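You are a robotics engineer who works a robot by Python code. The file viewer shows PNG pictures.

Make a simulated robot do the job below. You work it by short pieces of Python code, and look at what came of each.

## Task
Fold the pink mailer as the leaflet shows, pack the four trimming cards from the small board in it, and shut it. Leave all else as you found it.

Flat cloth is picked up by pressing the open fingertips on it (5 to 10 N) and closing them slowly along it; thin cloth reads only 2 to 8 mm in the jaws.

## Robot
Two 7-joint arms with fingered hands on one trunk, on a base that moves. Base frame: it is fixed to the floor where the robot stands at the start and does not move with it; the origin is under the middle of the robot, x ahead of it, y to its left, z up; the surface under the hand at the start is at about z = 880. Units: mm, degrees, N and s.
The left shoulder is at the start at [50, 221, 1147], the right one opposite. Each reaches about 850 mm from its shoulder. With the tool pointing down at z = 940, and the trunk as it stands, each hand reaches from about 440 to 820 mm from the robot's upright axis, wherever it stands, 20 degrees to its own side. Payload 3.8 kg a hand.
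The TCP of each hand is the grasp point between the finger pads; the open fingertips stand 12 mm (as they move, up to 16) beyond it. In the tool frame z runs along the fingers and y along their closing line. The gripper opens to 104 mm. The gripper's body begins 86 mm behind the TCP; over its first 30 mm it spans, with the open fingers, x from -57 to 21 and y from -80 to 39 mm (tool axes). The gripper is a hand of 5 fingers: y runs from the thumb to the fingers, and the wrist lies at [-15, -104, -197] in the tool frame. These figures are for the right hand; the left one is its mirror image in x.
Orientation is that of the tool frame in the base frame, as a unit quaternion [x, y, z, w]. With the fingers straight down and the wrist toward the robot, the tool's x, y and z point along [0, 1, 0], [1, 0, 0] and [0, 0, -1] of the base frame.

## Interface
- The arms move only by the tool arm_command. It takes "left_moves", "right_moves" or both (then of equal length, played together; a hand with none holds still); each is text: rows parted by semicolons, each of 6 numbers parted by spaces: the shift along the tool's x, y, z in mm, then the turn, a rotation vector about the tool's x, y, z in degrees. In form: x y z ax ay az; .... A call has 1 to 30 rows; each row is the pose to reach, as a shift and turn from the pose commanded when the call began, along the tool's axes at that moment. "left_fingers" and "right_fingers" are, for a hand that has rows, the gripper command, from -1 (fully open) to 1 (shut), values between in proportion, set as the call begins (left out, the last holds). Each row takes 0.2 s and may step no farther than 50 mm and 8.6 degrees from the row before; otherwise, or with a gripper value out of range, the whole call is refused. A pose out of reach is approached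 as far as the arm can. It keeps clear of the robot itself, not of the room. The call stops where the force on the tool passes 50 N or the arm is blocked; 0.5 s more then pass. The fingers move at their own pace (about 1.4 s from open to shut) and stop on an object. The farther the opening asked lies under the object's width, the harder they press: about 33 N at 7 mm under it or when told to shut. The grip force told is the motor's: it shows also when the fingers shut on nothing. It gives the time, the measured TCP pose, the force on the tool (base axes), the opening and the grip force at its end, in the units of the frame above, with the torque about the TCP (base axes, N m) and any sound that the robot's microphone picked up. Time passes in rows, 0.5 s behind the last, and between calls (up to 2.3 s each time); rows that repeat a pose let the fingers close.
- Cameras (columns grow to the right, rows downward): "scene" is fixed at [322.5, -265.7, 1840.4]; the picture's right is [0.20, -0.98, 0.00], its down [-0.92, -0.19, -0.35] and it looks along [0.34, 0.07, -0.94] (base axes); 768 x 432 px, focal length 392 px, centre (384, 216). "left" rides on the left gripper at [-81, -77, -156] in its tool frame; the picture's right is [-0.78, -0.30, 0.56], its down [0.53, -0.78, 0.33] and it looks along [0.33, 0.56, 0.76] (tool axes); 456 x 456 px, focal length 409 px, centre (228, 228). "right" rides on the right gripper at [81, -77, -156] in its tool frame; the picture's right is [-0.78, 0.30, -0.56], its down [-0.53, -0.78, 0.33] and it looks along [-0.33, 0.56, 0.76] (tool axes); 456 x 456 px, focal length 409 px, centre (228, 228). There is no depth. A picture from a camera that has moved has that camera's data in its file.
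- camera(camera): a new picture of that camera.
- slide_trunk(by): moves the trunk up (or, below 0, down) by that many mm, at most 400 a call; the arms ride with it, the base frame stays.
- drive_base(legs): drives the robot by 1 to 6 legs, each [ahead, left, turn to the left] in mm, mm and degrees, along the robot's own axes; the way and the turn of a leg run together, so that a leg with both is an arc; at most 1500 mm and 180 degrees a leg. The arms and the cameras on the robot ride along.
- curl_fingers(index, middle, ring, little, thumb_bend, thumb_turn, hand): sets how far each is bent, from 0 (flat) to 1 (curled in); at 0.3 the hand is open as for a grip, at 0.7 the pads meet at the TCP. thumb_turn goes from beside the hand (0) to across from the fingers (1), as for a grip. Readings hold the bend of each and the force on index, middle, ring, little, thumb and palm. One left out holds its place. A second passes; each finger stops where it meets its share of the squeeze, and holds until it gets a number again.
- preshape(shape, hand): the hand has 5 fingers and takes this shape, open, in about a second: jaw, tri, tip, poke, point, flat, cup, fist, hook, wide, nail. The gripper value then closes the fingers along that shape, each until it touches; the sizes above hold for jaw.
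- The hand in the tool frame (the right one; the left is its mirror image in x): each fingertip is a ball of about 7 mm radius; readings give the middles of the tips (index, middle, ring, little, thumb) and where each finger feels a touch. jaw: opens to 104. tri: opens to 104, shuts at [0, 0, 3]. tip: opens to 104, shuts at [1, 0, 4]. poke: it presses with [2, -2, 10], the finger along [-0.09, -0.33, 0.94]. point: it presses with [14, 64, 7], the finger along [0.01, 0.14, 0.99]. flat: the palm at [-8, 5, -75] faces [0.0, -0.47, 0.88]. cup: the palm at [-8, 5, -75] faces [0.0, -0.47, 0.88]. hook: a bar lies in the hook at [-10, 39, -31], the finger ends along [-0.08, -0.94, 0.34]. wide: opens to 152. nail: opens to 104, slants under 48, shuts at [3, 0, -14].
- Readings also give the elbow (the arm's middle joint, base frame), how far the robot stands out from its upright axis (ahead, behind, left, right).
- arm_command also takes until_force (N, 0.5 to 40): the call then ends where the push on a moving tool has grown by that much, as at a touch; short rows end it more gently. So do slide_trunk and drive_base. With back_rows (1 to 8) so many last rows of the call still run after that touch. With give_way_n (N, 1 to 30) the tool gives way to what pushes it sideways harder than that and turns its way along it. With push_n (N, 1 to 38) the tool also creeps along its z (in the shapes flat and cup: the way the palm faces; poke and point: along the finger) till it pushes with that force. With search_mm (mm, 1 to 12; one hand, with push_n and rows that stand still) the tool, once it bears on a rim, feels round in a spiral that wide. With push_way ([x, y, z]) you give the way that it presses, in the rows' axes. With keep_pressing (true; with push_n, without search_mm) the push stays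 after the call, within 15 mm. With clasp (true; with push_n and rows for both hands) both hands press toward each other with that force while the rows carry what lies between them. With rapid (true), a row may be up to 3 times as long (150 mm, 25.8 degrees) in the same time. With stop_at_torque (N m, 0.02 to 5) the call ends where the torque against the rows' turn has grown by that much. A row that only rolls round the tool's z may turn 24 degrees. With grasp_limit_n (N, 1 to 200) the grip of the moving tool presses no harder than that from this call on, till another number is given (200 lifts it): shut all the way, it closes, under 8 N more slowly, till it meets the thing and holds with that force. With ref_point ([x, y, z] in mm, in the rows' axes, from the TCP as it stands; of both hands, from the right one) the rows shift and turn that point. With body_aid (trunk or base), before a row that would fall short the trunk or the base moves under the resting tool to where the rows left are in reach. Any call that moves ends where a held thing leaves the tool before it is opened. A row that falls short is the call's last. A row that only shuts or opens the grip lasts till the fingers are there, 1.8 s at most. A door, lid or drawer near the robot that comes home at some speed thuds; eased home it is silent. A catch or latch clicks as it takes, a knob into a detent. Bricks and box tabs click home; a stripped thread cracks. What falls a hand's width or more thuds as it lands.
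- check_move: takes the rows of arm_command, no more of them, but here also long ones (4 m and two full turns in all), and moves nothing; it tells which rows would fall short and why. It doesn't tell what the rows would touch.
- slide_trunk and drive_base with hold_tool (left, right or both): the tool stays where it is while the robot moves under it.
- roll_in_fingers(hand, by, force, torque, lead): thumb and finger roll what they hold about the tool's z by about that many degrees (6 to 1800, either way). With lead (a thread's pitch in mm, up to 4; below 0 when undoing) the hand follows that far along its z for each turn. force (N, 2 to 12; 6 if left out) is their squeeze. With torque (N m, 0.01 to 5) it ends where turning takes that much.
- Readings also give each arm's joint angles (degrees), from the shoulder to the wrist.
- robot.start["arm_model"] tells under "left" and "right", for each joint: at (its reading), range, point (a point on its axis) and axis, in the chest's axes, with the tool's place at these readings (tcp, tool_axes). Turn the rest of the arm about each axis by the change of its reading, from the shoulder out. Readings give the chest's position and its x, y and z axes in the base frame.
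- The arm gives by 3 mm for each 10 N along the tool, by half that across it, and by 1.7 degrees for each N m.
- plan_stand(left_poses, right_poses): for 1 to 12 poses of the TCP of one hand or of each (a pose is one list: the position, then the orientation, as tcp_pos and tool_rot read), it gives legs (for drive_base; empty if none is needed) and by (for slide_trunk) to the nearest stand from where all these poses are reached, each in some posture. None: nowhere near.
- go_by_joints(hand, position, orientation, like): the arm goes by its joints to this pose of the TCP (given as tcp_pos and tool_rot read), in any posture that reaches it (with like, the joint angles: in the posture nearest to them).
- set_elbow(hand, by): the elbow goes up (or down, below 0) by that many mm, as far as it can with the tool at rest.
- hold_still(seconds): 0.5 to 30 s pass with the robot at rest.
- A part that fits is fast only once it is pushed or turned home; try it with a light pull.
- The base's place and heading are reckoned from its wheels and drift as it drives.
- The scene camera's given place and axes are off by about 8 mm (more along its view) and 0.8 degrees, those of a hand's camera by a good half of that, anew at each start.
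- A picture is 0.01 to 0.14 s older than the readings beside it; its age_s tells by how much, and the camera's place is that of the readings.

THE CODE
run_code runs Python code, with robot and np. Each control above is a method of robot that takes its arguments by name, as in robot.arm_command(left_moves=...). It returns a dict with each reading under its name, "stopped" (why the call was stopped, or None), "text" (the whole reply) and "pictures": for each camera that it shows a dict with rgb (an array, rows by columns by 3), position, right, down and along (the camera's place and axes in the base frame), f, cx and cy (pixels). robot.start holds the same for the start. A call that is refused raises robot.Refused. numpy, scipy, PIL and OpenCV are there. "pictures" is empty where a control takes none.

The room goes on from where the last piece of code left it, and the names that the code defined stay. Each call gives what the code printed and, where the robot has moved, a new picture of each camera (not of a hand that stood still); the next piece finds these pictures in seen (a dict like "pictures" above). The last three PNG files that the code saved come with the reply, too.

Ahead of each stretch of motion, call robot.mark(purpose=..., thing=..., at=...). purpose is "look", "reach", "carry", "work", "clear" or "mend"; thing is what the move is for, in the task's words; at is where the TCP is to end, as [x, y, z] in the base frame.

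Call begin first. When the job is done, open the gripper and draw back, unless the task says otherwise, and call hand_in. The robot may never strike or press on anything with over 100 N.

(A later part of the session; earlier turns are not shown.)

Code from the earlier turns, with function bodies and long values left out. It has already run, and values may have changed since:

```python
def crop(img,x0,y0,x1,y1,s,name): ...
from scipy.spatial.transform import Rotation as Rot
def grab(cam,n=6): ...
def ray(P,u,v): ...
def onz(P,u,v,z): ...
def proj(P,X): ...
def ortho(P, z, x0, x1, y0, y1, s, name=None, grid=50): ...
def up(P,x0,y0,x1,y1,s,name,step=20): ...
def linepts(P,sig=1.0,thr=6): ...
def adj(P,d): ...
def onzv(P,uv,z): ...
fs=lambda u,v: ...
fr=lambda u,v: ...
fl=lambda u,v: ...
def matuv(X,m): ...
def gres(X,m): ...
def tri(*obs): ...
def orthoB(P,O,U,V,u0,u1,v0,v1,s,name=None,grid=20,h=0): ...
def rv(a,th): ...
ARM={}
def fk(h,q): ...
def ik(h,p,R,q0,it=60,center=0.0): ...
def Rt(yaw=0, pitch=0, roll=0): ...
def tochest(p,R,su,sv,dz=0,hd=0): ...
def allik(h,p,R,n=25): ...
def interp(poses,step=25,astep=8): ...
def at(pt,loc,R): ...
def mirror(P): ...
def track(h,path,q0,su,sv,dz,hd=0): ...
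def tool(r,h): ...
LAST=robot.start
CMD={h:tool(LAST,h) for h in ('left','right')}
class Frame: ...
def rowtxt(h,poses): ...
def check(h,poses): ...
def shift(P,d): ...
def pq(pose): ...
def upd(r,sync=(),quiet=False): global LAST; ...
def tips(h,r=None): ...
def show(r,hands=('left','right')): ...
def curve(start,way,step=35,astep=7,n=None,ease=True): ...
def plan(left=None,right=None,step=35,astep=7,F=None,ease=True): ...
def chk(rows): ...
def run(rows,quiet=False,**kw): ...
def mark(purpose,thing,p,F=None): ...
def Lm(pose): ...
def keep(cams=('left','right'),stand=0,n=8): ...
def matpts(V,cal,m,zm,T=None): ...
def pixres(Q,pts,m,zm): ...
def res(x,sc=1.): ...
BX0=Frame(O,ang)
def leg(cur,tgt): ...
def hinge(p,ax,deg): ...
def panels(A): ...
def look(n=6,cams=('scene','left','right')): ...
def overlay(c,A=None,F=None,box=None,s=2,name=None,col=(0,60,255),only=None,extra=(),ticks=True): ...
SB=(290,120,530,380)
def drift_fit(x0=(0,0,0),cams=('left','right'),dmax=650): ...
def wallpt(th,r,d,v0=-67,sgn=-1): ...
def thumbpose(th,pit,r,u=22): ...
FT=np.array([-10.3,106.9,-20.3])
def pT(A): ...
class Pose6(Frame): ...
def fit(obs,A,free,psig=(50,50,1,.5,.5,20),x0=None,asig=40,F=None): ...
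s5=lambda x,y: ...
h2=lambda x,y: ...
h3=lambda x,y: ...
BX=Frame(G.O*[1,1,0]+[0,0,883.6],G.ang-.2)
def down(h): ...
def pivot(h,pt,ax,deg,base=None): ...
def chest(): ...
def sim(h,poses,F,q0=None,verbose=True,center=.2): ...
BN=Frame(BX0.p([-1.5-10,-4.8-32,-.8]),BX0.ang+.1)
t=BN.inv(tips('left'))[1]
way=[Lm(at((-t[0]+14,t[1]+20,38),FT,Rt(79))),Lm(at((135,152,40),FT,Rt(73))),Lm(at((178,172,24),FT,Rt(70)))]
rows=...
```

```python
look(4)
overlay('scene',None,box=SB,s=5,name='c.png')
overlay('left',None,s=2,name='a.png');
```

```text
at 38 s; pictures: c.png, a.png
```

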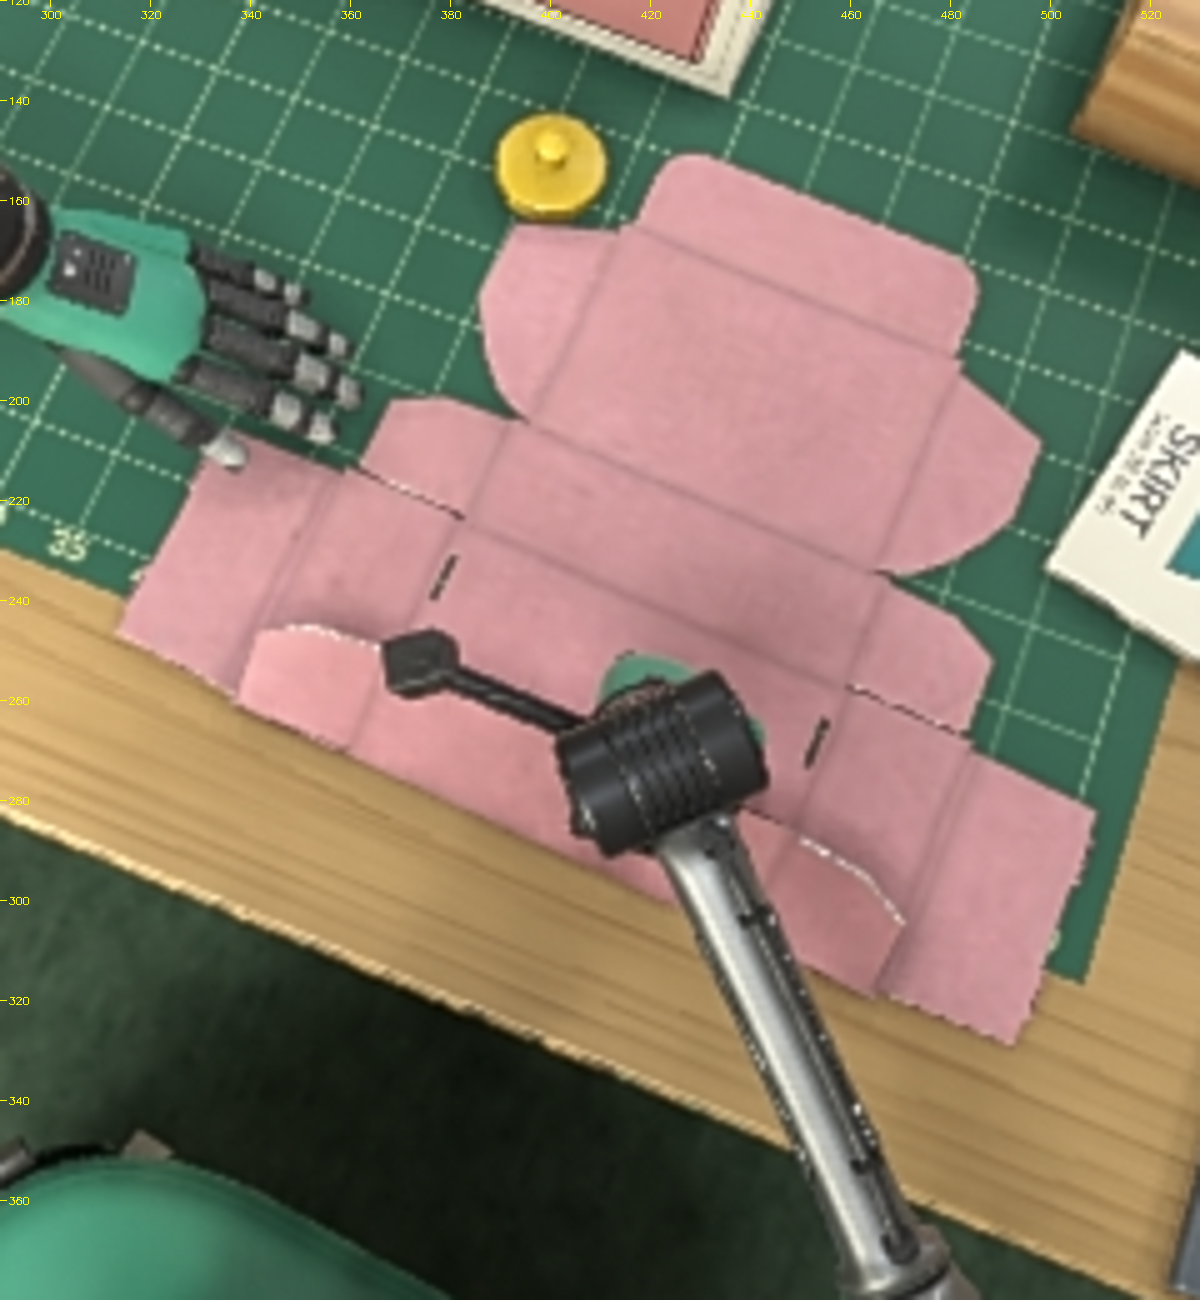

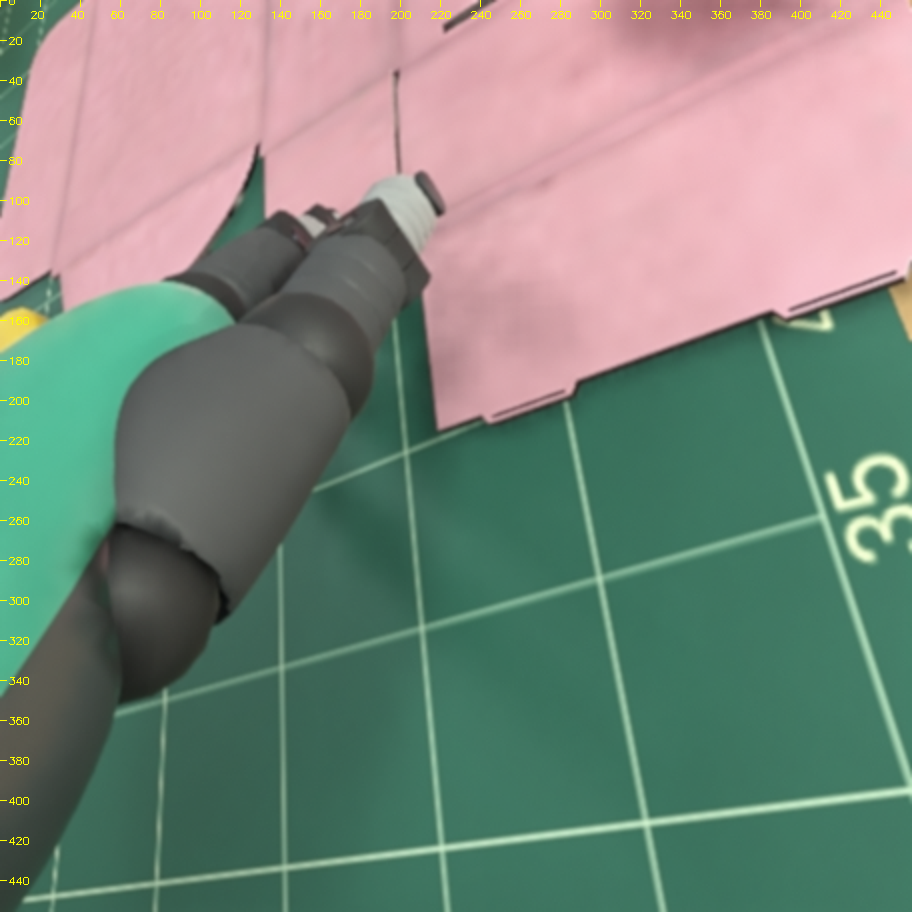

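```python
obs=[('scene',s5(514,226),'wingL',(-151.5,236)),('scene',s5(1041,442),'wingR',(151.5,236)),('scene',s5(873,571),'lid',(97,131)),('scene',s5(817,743),'floor',(102,35.5)),('scene',s5(444,577),'floor',(-102,35.5)),
('scene',s5(1096,815),'innR',(240,62)),('scene',s5(1013,1046),'innR',(240,-62)),('scene',s5(116,633),'innL',(-240,-62)),('scene',s5(259,633),'efL',(-168,-112)),('scene',s5(905,927),'efR',(168,-112)),('scene',s5(993,660),'ebR',(168,112)),
('left',h2(437,430),'innL',(-240,62)),('left',h2(397,70),'floor',(-106,68)),('left',h2(259,142),'lid',(-97,132)),('left',h2(444,28),'floor',(-102,49)),
('right',h2(488,421),'front',(-10,-130)),('right',h2(58,100),'front',(-105.5,-130)),('right',h2(196,42),'floor',(-102,22))]
G,A=fit(obs,dict(front=160),['front'],psig=(50,50,1,1,1,20))
BX=Frame(G.O*[1,1,0]+[0,0,883.6],G.ang); print(BN.inv(BX.O),BX.ang-BN.ang)
show(LAST)
overlay('right',A,G,s=2,name='b.png',extra=tips('right'));
```

```text
pose [ 3.4 22.1 -1.2 -0.7  1.1 -4.3] {'front': '143.0±1.0'} res [ 1.7 -2.4 -0.1  0.   1.1  0.5  0.4 -0.5  0.8 -0.7  0.5 -2.3  1.1  0.8 -0.9 -0.5  4.1 -5.6  2.1 -6.3  0.   0.7 -1.  -0.8  0.8 -0.6  0.8 -0.1  0.8
  0.2 -1.2  0.8 -1.3 -0.6 -5.1  1.9]
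[12.44 82.27 -0.01] 2.5633903025479334
t 38.3 stopped: None | chest z 1253.0 | robot [44.1, -128.6, -14.6]
   right_touch [[5.2, 7.5, -2.5], None, None, None, [0.9, 2.8, -0.5]]
  left tcp(box) [-284.4   57.8    2.8] err [ 0.7  1.5 -0.9] 1.8 F(box) [ 0.2 -0.1  0.7] T [0.02 0.01 0.  ] open 0.1 ff [0.0, 0.0, 0.0, 0.0, 0.1, 0.0]
     q [56, 37, -47, 54, 89, -72, -69] tips [[-189, 74, 24], [-185, 99, 19], [-199, 118, 24], [-230, 131, 34], [-216, 37, 47]]
  right tcp(box) [ 14.9 -51.6  17.8] err [-3.  -5.7 -0.4] 1.6 F(box) [-0.5 -4.6 13.8] T [ 0.07  0.02 -0.02] open 27.4 ff [2.7, 0.0, 0.0, 0.0, 14.5, 0.0]
     q [53, 20, -58, 86, 42, -92, 47] tips [[9, -41, 14], [26, -38, 10], [41, -25, 6], [56, -19, 17], [12, -50, 23]]
at 38 s; pictures: b.png
```

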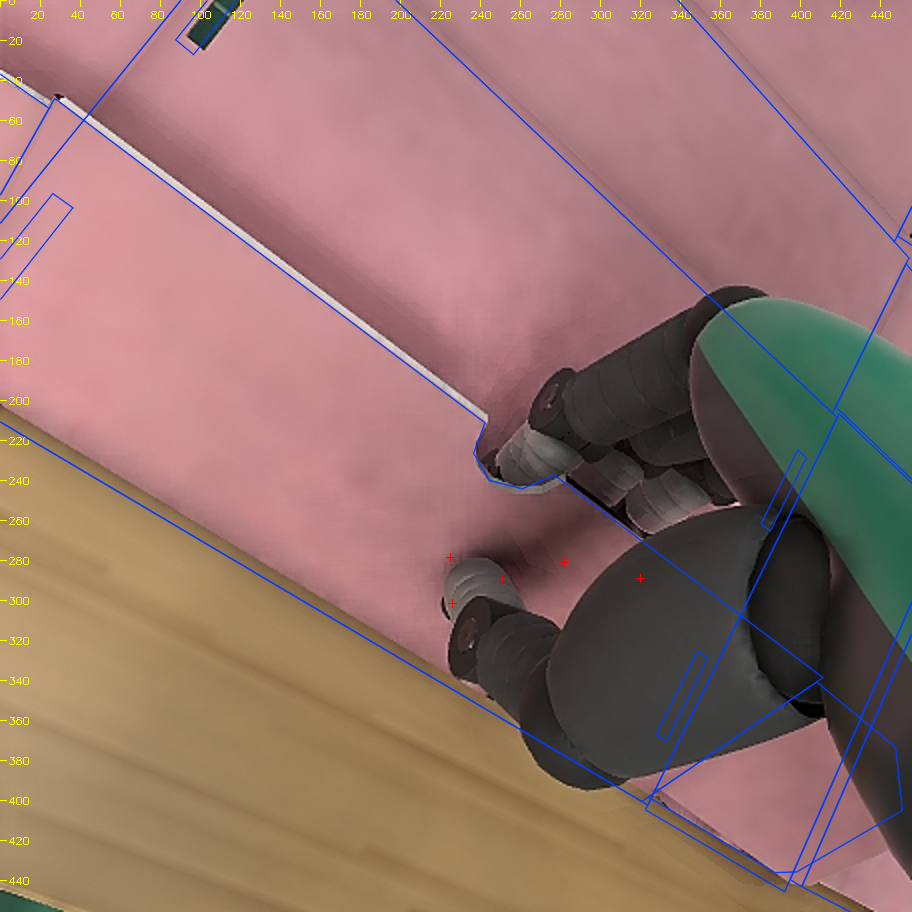

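```python
CMD['right']=tool(LAST,'right')
p,R=BX.invp(CMD['right']); print(p,R.round(2),np.degrees(np.arctan2(-R[0,1],R[1,1])))
yw=np.degrees(np.arctan2(-R[0,1],R[1,1]))
PP=np.array([0,3,-1.5])
pp=p+R@PP; print(pp)
w1=BN.invp(BX.w(at((pp[0],-67-8,24),PP,Rt(yw,-8))))
w2=at((pp[0]+4,-67+30,24),PP,Rt(yw/2+1,4))
w3=at((pp[0],-67,26),PP,Rt(0,6))
print(w1[0],w2[0],w3[0])
rows=plan(right=[w1,w2,w3],F=BN,step=13,astep=5)
if chk(rows):
    mark('carry','pink mailer',w3[0],BN)
    r=run(rows,right_fingers=1,grasp_limit_n=15); print(r['right_fingertips'],r['right_bend'])
    look(3)
    overlay('right',dict(front=95),BN,s=2,name='b.png');overlay('scene',dict(front=95),BN,box=SB,s=4,name='c.png');
```

```text
[ 14.91 -51.59  17.8 ] [[-1.   -0.02  0.01]
 [-0.02  0.91 -0.41]
 [ 0.   -0.41 -0.91]] 1.1323788565385222
[ 14.84 -48.24  17.93]
[30.83  4.84 22.92] [ 18.92 -39.89  22.29] [ 14.84 -69.83  24.19]
11 rows: every row is in reach
t 41.1 stopped: None | chest z 1252.5 | robot [44.3, -128.6, -14.6]
   right_touch [[6.9, 5.0, 3.1], [-11.1, 2.8, 4.2], [-26.9, -0.1, 1.3], None, [0.9, 0.9, -0.3]]
  left tcp(box) [-284.7   60.3    0.4] err [ 0.5  4.  -3.3] 1.8 F(box) [ 0.8 -0.7  0.6] T [-0.03  0.    0.  ] open 0.1 ff [0.0, 0.1, 0.0, 0.1, 0.1, 0.0]
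     q [56, 37, -47, 54, 89, -72, -70] tips [[-189, 76, 21], [-186, 102, 16], [-199, 120, 22], [-229, 134, 31], [-217, 39, 45]]
  right tcp(box) [  -3.6 -149.2   17. ] err [ 0.8  2.8 -7.2] 0.8 F(box) [ 0.4  0.6 -0.6] T [ 0.05 -0.03  0.03] open 5.9 ff [5.2, 4.7, 0.6, 0.0, 10.5, 0.1]
     q [37, 33, -71, 125, 2, -92, 74] tips [[-9, -139, 15], [9, -141, 13], [25, -145, 17], [40, -147, 30], [-4, -153, 16]]
[[5.8, 10.1, 2.7], [-12.3, 8.3, 4.5], [-28.5, 5.6, 0.4], [-43.0, 5.8, -12.7], [0.7, -3.9, 0.7]] [0.7, 0.7, 0.7, 0.71, 0.69, 1.0]
at 41 s; pictures: scene, right, b.png, c.png
```

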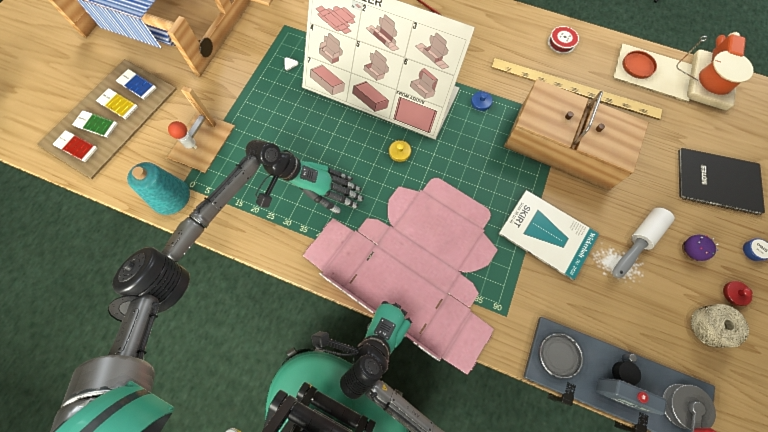

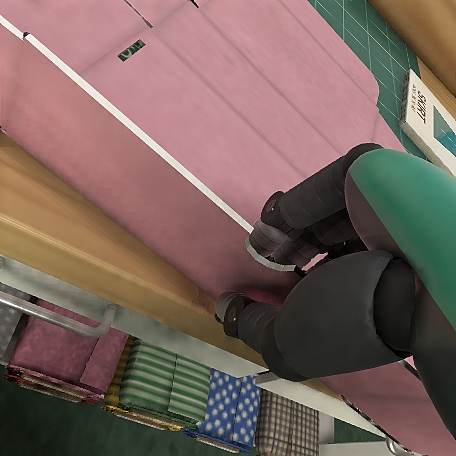

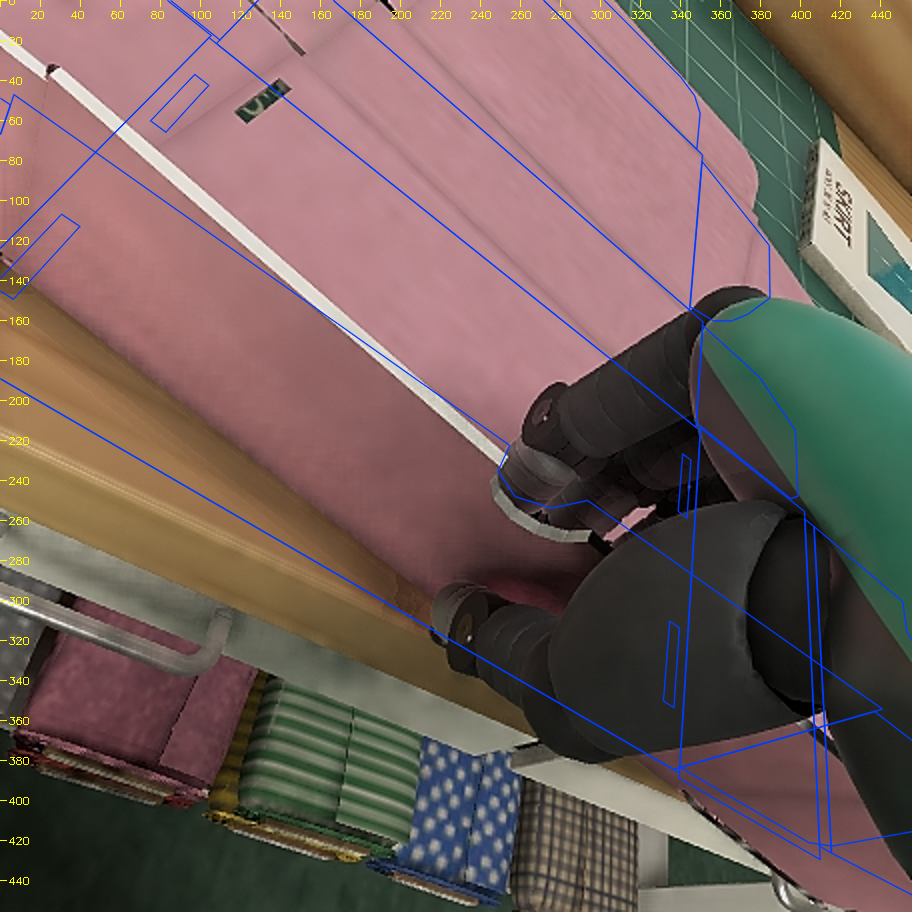

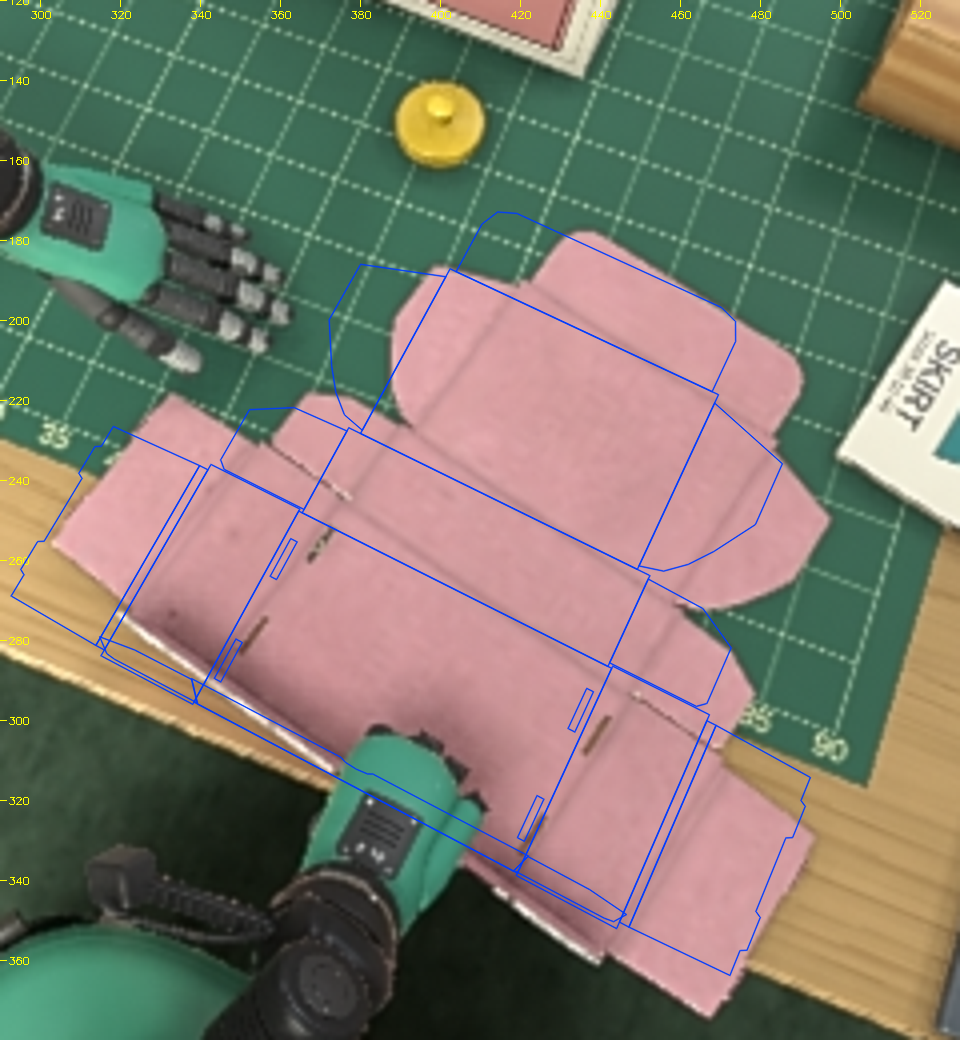

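```python
s4=lambda x,y:np.array([SB[0]+x/4,SB[1]+y/4])
CMD['right']=tool(LAST,'right'); CMD['left']=tool(LAST,'left')
obs=[('scene',s4(436,265),'wingL',(-151.5,236)),('scene',s4(831,519),'wingR',(151.5,236)),('scene',s4(677,602),'lid',(97,131)),('scene',s4(597,735),'floor',(102,35.5)),('scene',s4(322,544),'floor',(-102,35.5)),('scene',s4(254,636),'floor',(-102,-35.5)),
('scene',s4(817,837),'innR',(240,62)),('scene',s4(711,1018),'innR',(240,-62)),('scene',s4(52,542),'innL',(-240,-62)),('scene',s4(171,393),'innL',(-240,62)),('scene',s4(755,692),'ebR',(168,112)),
('right',h2(262,101),'floor',(-102,35.5)),('right',h2(304,54),'floor',(-106,68)),('right',h2(56,66),'front',(-105.5,-130)),('right',h2(505,462),'front',(-10,-130))]
G,A=fit(obs,dict(front=95),['front'],psig=(50,50,2,2,2,20),F=BN)
def inhand(G,h):
    p,R=tool(LAST,h); return (R.T@(G.O-p),R.T@G.R)
def handfor(F,rel,x=(0,0,0,0,0,0)):
    # hand pose (in frame F) that puts the held box at offset x in F
    Q=Rot.from_rotvec(np.radians(x[3:6])).as_matrix(); R=Q@rel[1].T; return (np.array(x[:3],float)-R@rel[0],R)
REL=inhand(G,'right'); print(G.inv(tips('right')), handfor(BN,REL))
overlay('left',A,G,s=2,name='a.png');
```

```text
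pose [10.2  5.7  0.9 -0.2  0.3 -8.1] {'front': '83.3±1.0'} res [ 0.8 -1.8  1.3 -1.1 -2.8 -0.2 -0.3 -0.3 -0.6 -0.9 -0.6 -0.7  0.9 -1.3 -0.7  1.7 -1.4 -0.1  0.6 -2.3  0.6  1.2 -0.8  1.4 -1.5  1.4 -0.1  0.1  1.7
  0.5]
[[  8.27 -61.85  14.14]
 [ 26.45 -61.02  12.38]
 [ 42.87 -61.9   16.38]
 [ 57.23 -61.02  29.6 ]
 [ 15.22 -75.17  14.84]] (array([ 15.39, -71.3 ,  15.92]), array([[-0.99, -0.13, -0.  ],
       [-0.13,  0.99,  0.1 ],
       [-0.01,  0.1 , -1.  ]]))
at 41 s; pictures: a.png
```

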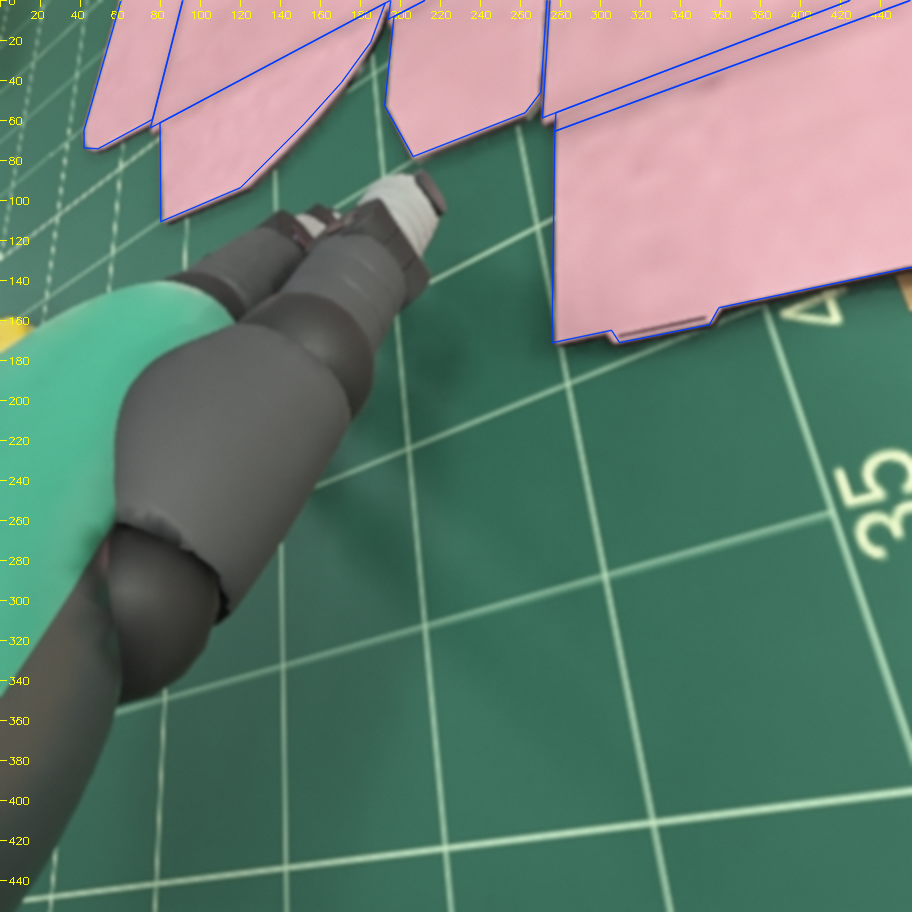

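```python
p,R=handfor(BN,REL)
pp=p+R@PP
R2=rv(np.array([1.,0,0]),np.radians(7))@R
end=at(pp+[0,4,52],PP,R2)
rows=plan(right=[end],F=BN,step=14,astep=4)
if chk(rows):
    mark('carry','pink mailer',end[0],BN)
    BX=BN
    r=run(rows)
    r=upd(robot.curl_fingers(thumb_bend=1.0,hand='left')); print(r['left_fingertips'],r['left_bend'])
    look(3)
    overlay('left',None,s=2,name='a.png');overlay('right',None,s=2,name='b.png');overlay('scene',dict(front=90),BN,box=SB,s=4,name='c.png');
```

```text
5 rows: every row is in reach
t 42.5 stopped: None | chest z 1252.3 | robot [44.3, -128.6, -14.6]
   right_touch [[8.3, 6.3, 3.2], [-9.3, 1.4, 3.4], None, None, [0.8, 1.4, 1.0]]
  left tcp(box) [-274.6  129.7    0.4] err [ 0.  -0.1  0. ] 0.0 F(box) [ 0.9 -0.5 -1.1] T [0.02 0.01 0.01] open 0.1 ff [0.0, 0.1, 0.1, 0.0, 0.0, 0.0]
     q [56, 37, -47, 54, 89, -72, -70] tips [[-180, 150, 21], [-178, 176, 16], [-192, 194, 22], [-223, 206, 30], [-206, 112, 45]]
  right tcp(box) [ 16.6 -68.2  66.5] err [ 1.2 -1.2 -1.1] 0.2 F(box) [-0.5 -0.4 -0.6] T [ 0.04  0.02 -0.05] open 5.6 ff [7.9, 3.5, 0.1, 0.0, 11.7, 0.0]
     q [41, 37, -72, 133, 1, -91, 70] tips [[10, -59, 66], [26, -60, 64], [43, -62, 69], [58, -60, 80], [15, -72, 64]]
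t 44.2 stopped: None | chest z 1252.3 | robot [44.3, -128.6, -14.6]
   left_mean force [-0.06, 0.06, 0.03]
   right_mean force [0.0, 0.11, -0.47]
   right_touch [[6.9, 6.2, 3.5], [-10.0, 0.9, 3.4], None, None, [1.5, 1.1, 1.5]]
  left tcp(box) [-275.2  128.     2. ] err [-0.6 -1.7  1.6] 0.1 F(box) [ 0.7  0.2 -0.2] T [0.04 0.05 0.  ] open 51.0 ff [0.1, 0.1, 0.1, 0.0, 0.0, 0.0]
     q [56, 37, -47, 55, 89, -72, -69] tips [[-180, 148, 23], [-178, 174, 18], [-193, 192, 23], [-223, 204, 33], [-219, 106, 54]]
  right tcp(box) [ 16.5 -67.8  66.4] err [ 1.1 -0.7 -1.2] 0.1 F(box) [ 0.8 -0.3 -0.9] T [ 0.   -0.01 -0.02] open 5.6 ff [7.7, 3.7, 0.1, 0.0, 11.7, 0.0]
     q [41, 37, -72, 133, 1, -90, 70] tips [[9, -58, 66], [26, -60, 64], [43, -62, 69], [57, -59, 80], [14, -72, 64]]
[[-12.7, 95.6, -23.7], [10.6, 106.2, -19.2], [32.3, 98.5, -24.5], [53.7, 74.1, -33.0], [-39.6, 44.4, -52.8]] [0.0, 0.0, 0.0, 0.02, 0.97, 0.0]
at 44 s; pictures: scene, right, left, a.png, b.png, c.png
```

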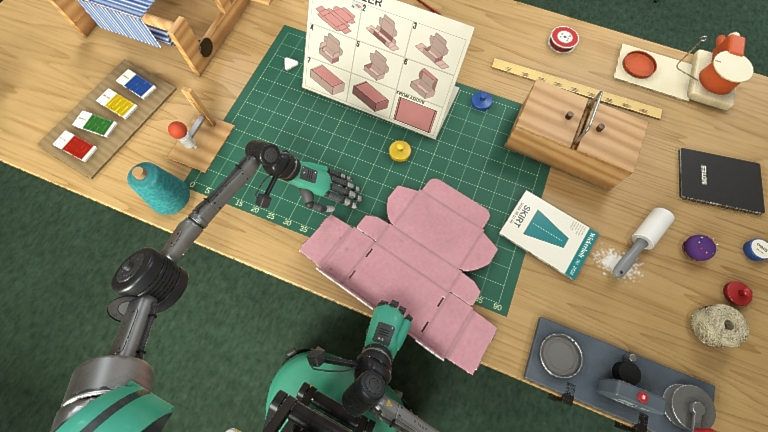

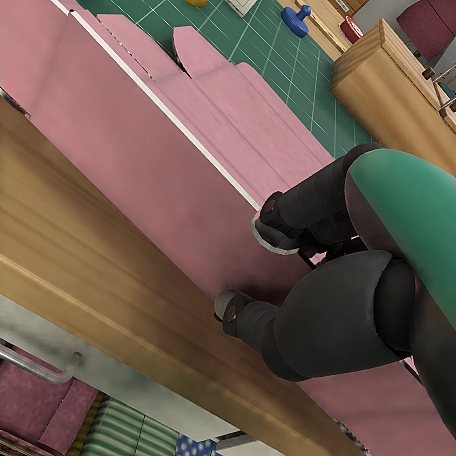

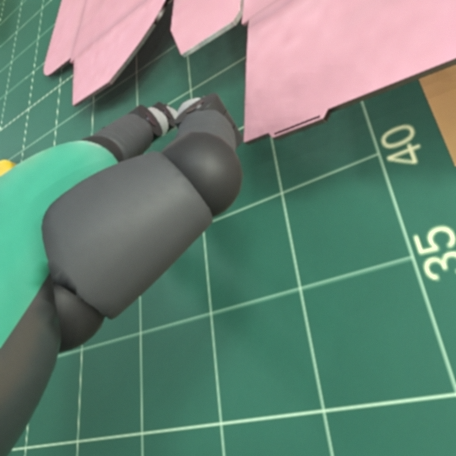

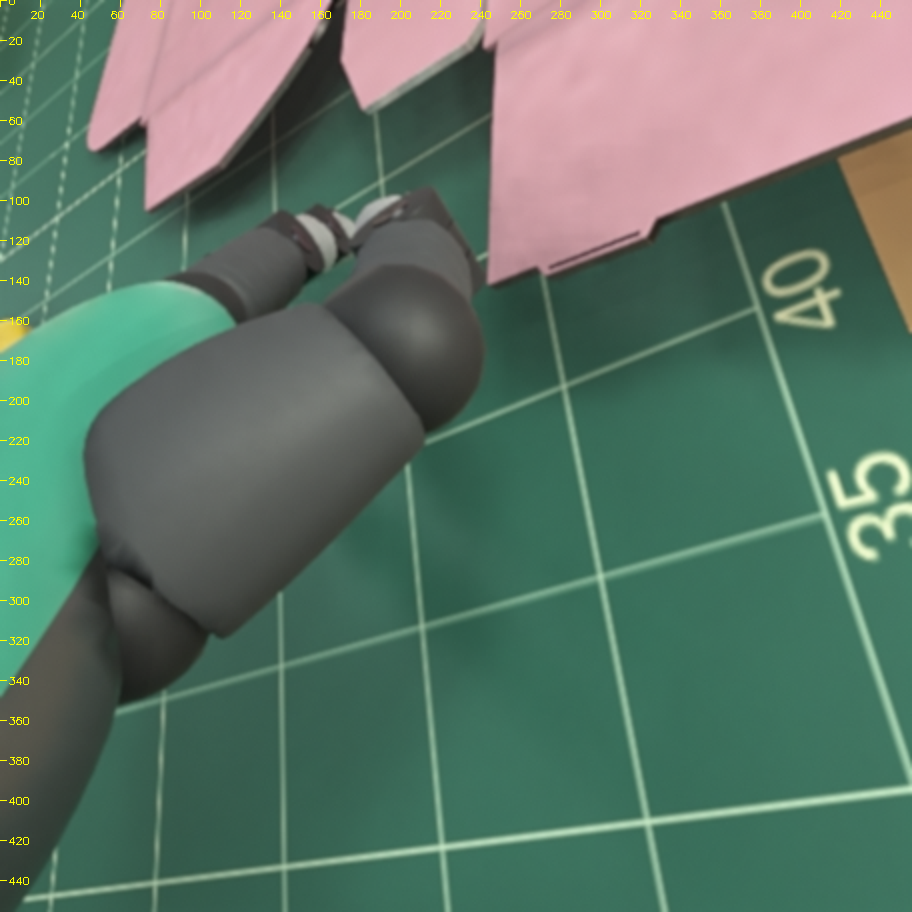

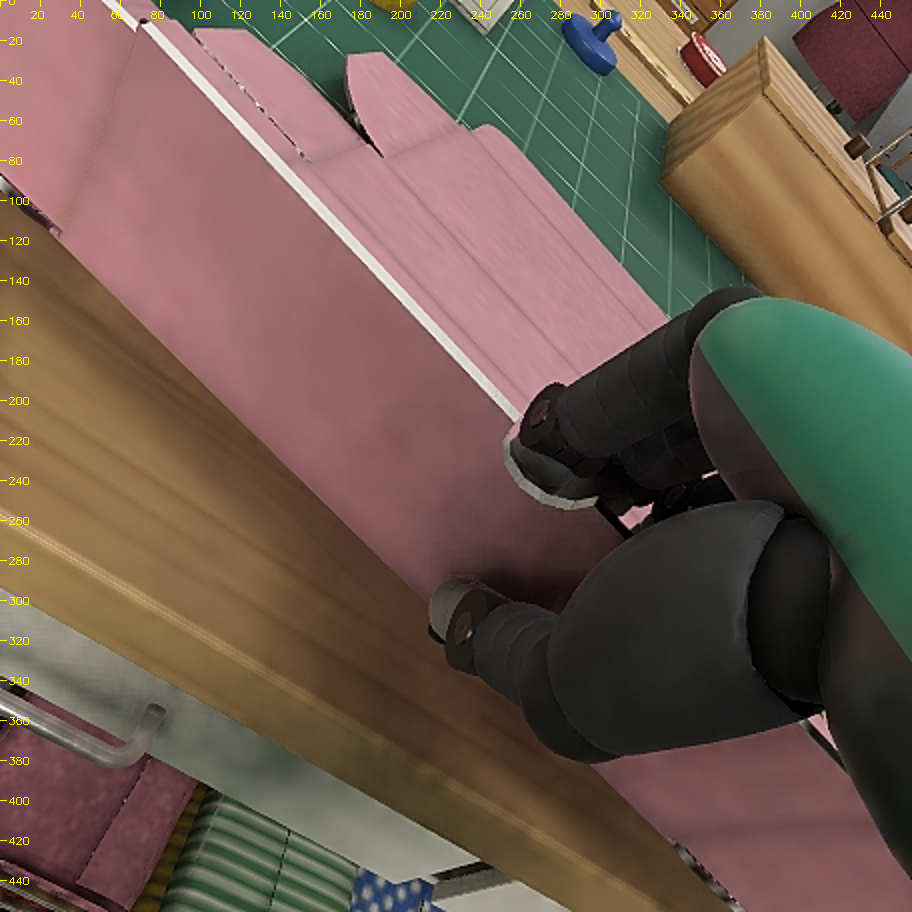

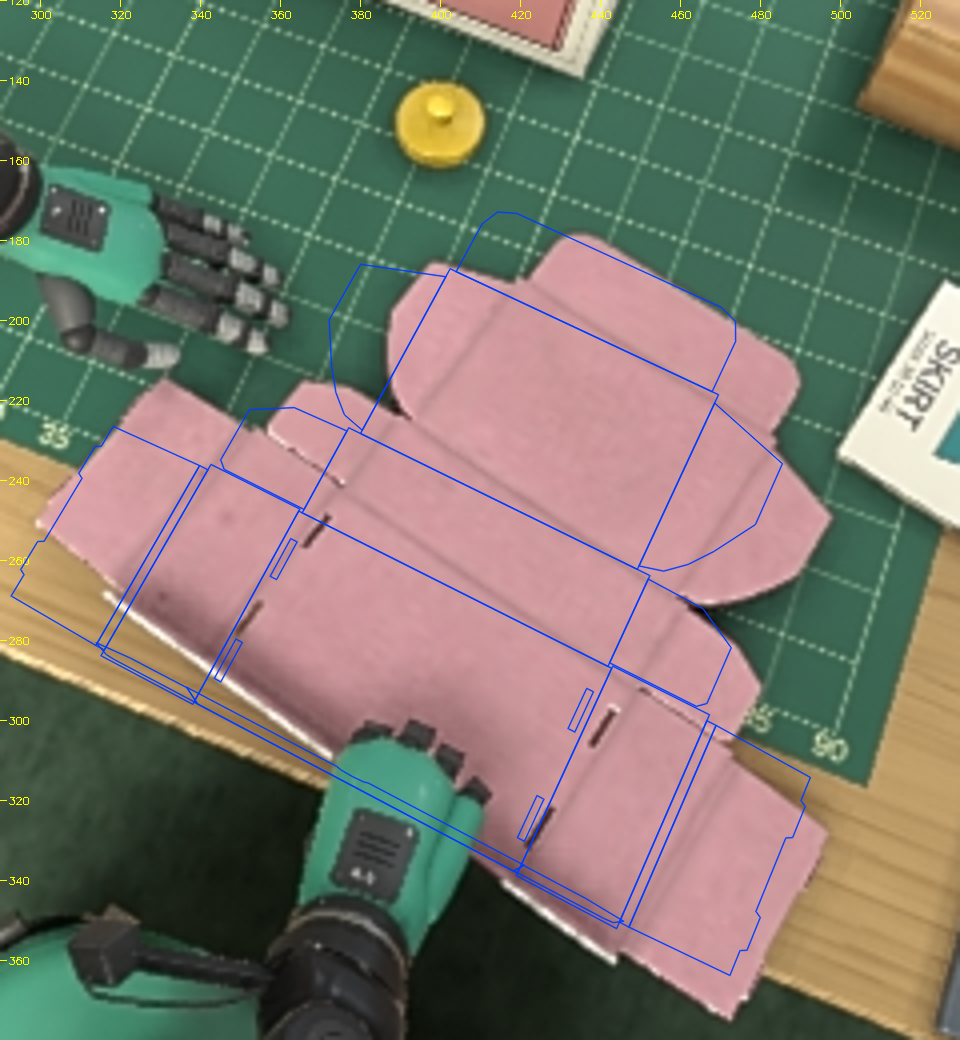

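```python
obs=[('scene',s4(434,262),'wingL',(-151.5,236)),('scene',s4(832,518),'wingR',(151.5,236)),('scene',s4(603,727),'floor',(102,35.5)),('scene',s4(316,531),'floor',(-102,35.5)),('scene',s4(250,618),'floor',(-102,-35.5)),('scene',s4(541,826),'floor',(102,-35.5)),
('scene',s4(829,834),'innR',(240,62)),('scene',s4(732,1019),'innR',(240,-62)),('scene',s4(36,522),'innL',(-240,-62)),('scene',s4(165,379),'innL',(-240,62)),('scene',s4(762,688),'ebR',(168,112)),
('right',h2(310,162),'floor',(-106,68)),('right',h2(146,20),'front',(-105.5,-130)),('right',h2(520,412),'front',(-10,-130)),('right',h2(384,156),'lid',(-97,132)),('right',h2(380,52),'wingL',(-151.5,236)),('right',h2(246,29),'ebL',(-168,112)),
('left',h2(489,283),'innL',(-240,62)),('left',h2(365,106),'ebL',(-168,112)),('left',h2(146,208),'wingL',(-151.5,236)),('left',h2(218,163),'wingL',(-151.5,191))]
G,A=fit(obs,dict(front=95),['front','back','lid','sideL','sideR'],psig=(50,50,30,20,20,20),F=BN)
pn=panels(A)
for k in('wingL','ebL','lid','tuck'): print(k,BN.inv(G.p(pn[k])).round().tolist())
overlay('left',A,G,s=2,name='a.png');
```

```text
pose [10.2  4.3 42.2 -7.5  0.3 -7.9] {'front': '79.3±1.6', 'back': '-0.5±1.6', 'lid': '-0.1±1.6', 'sideL': '-0.2±0.6', 'sideR': '-1.5±1.5'} res [ 0.1 -0.7  2.  -1.1  1.   0.6  1.2 -0.3 -1.9  2.6 -0.7  2.6  2.2 -0.4 -2.3  4.1 -1.3  1.6 -0.7 -2.   2.3  0.6 -1.8 -0.   0.3 -0.5  1.9  2.4  0.1
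  0.9 -0.2  1.2 -2.  -0.2 -0.8  2.1 -1.2  0.7  0.   2.2 -2.5  2. ]
wingL [[-68.0, 148.0, 24.0], [-82.0, 154.0, 23.0], [-92.0, 167.0, 22.0], [-101.0, 183.0, 20.0], [-114.0, 213.0, 16.0], [-108.0, 257.0, 9.0], [-51.0, 267.0, 7.0]]
ebL [[-85.0, 87.0, 33.0], [-142.0, 95.0, 32.0], [-146.0, 100.0, 32.0], [-141.0, 137.0, 27.0], [-114.0, 148.0, 25.0], [-77.0, 145.0, 25.0]]
lid [[-68.0, 146.0, 24.0], [-50.0, 273.0, 6.0], [142.0, 247.0, 7.0], [124.0, 119.0, 25.0]]
tuck [[-46.0, 273.0, 6.0], [-40.0, 311.0, 1.0], [-33.0, 323.0, -1.0], [-21.0, 327.0, -2.0], [128.0, 306.0, -1.0], [139.0, 299.0, -0.0], [143.0, 286.0, 2.0], [138.0, 247.0, 7.0]]
at 44 s; pictures: a.png
```

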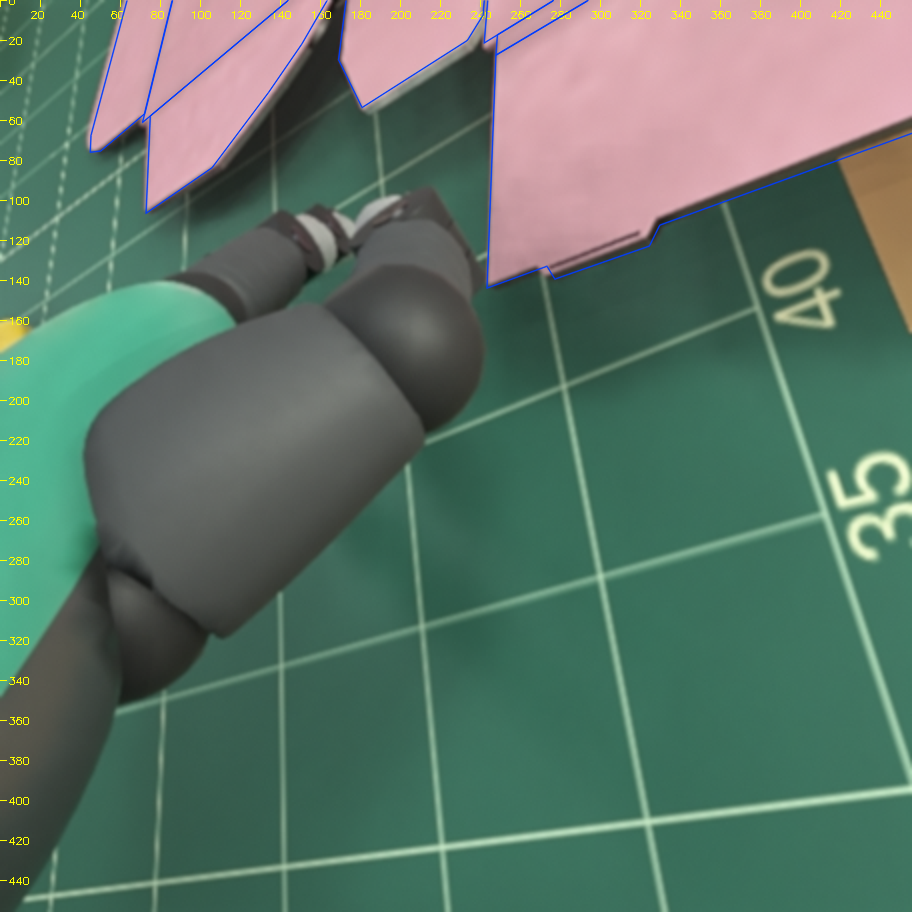

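```python
r=upd(robot.curl_fingers(thumb_turn=0.85,thumb_bend=1.0,hand='left')); print(r['left_fingertips'],r['left_bend'])
```

```text
t 45.3 stopped: None | chest z 1252.3 | robot [44.3, -128.6, -14.6]
   left_mean force [0.09, 0.31, -0.01]
   right_mean force [-0.13, -0.08, -0.14]
   right_touch [[6.5, 5.0, 3.2], [-8.9, 1.5, 2.3], None, None, [0.1, 1.4, 1.3]]
  left tcp(box) [-275.1  128.2    2. ] err [-0.5 -1.6  1.6] 0.0 F(box) [0.5 0.1 0.3] T [-0.    0.01 -0.01] open 50.4 ff [0.1, 0.1, 0.0, 0.0, 0.1, 0.1]
     q [56, 37, -47, 55, 89, -72, -69] tips [[-180, 149, 23], [-178, 174, 18], [-193, 192, 23], [-223, 205, 34], [-224, 107, 48]]
  right tcp(box) [ 16.5 -67.8  66.4] err [ 1.1 -0.7 -1.2] 0.1 F(box) [ 0.2  0.7 -0.3] T [ 0.03 -0.   -0.05] open 5.3 ff [7.6, 3.7, 0.1, 0.1, 11.6, 0.0]
     q [41, 37, -72, 133, 1, -90, 70] tips [[9, -58, 66], [26, -60, 64], [43, -62, 69], [57, -59, 80], [14, -72, 64]]
[[-12.7, 95.6, -23.7], [10.6, 106.2, -19.2], [32.3, 98.5, -24.5], [54.4, 73.5, -34.1], [-37.0, 39.6, -47.2]] [0.0, 0.0, 0.0, 0.01, 0.98, 0.06]
at 45 s; pictures: scene
```

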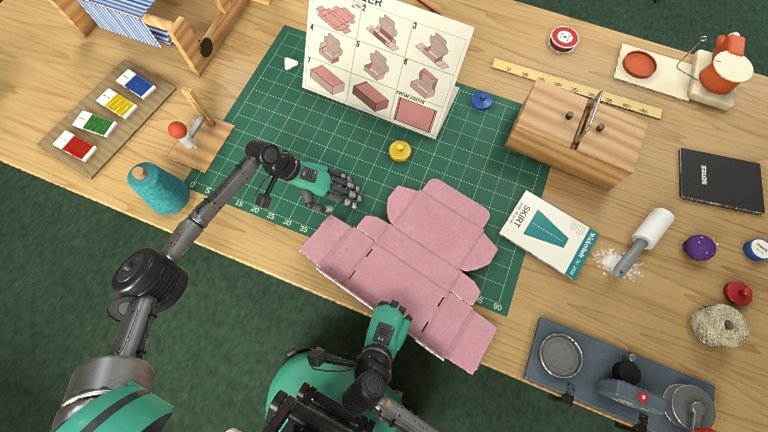

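```python
r=robot.camera(camera='left'); print(r['text'])
look(2); overlay('left',None,s=2,name='a.png');
```

```text
taken
at 45 s; pictures: a.png
```

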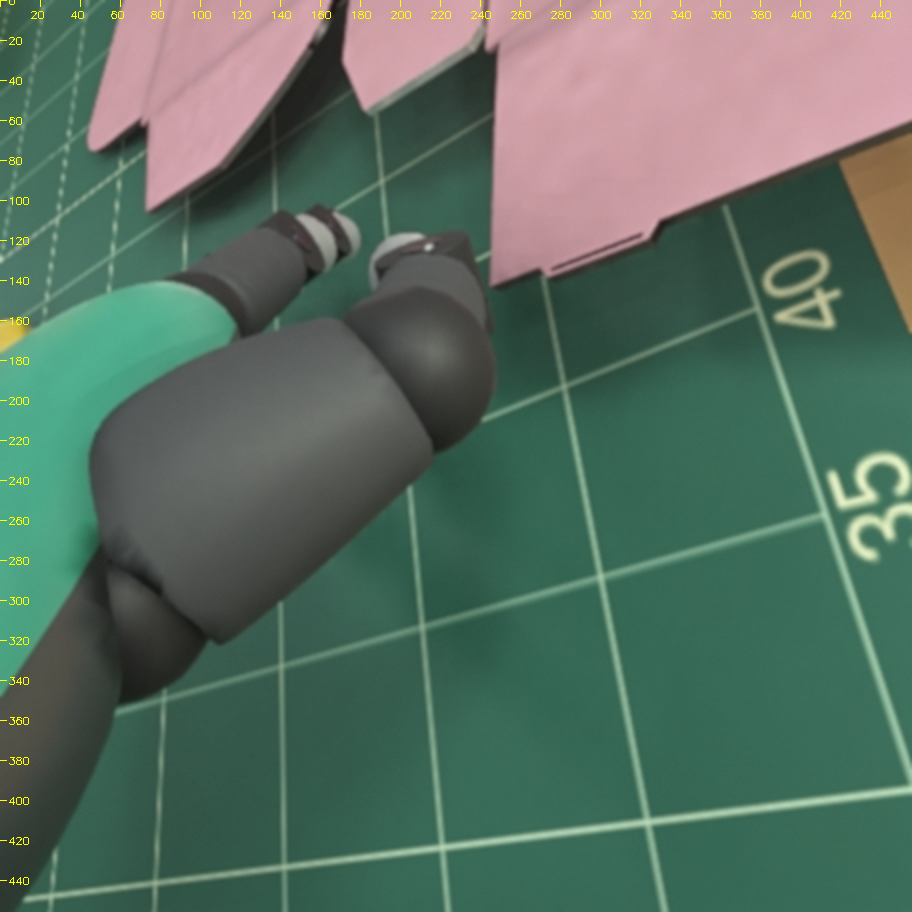

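```python
CMD['right']=tool(LAST,'right'); CMD['left']=tool(LAST,'left')
p,R=BN.invp(CMD['right']); pp=p+R@PP; print(pp)
end=at(pp+[58,-6,58],PP,Rt(4,1))
rows=plan(right=[end],F=BN,step=16,astep=4)
if chk(rows):
    mark('carry','pink mailer',end[0],BN)
    r=run(rows)
    look(3)
    overlay('left',None,s=2,name='a.png');overlay('right',None,s=2,name='b.png');overlay('scene',None,BN,box=SB,s=4,name='c.png');
```

```text
[ 16.07 -65.19  68.51]
7 rows: every row is in reach
t 47.1 stopped: None | chest z 1252.8 | robot [44.3, -128.6, -14.6]
   right_touch [[7.0, 3.7, 2.6], [-10.1, 2.1, 3.8], [-26.3, 0.3, 0.4], None, [0.0, 0.2, 1.1]]
  left tcp(box) [-275.1  128.2    2.2] err [0.  0.  0.2] 0.0 F(box) [-0.1 -1.5  0.8] T [-0.02 -0.01 -0.01] open 50.3 ff [0.0, 0.0, 0.0, 0.1, 0.0, 0.1]
     q [56, 37, -47, 55, 89, -72, -69] tips [[-180, 149, 23], [-178, 174, 18], [-193, 192, 24], [-222, 205, 35], [-222, 106, 49]]
  right tcp(box) [ 73.4 -73.4 125.3] err [-0.9  0.8  0.3] 0.2 F(box) [-0.3 -0.6 -0.6] T [0.   0.   0.06] open 5.0 ff [6.0, 5.0, 1.6, 0.1, 12.7, 0.1]
     q [44, 44, -56, 139, 28, -99, 66] tips [[66, -65, 122], [84, -66, 121], [100, -67, 125], [115, -65, 137], [73, -78, 124]]
at 47 s; pictures: scene, right, a.png, b.png, c.png
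```

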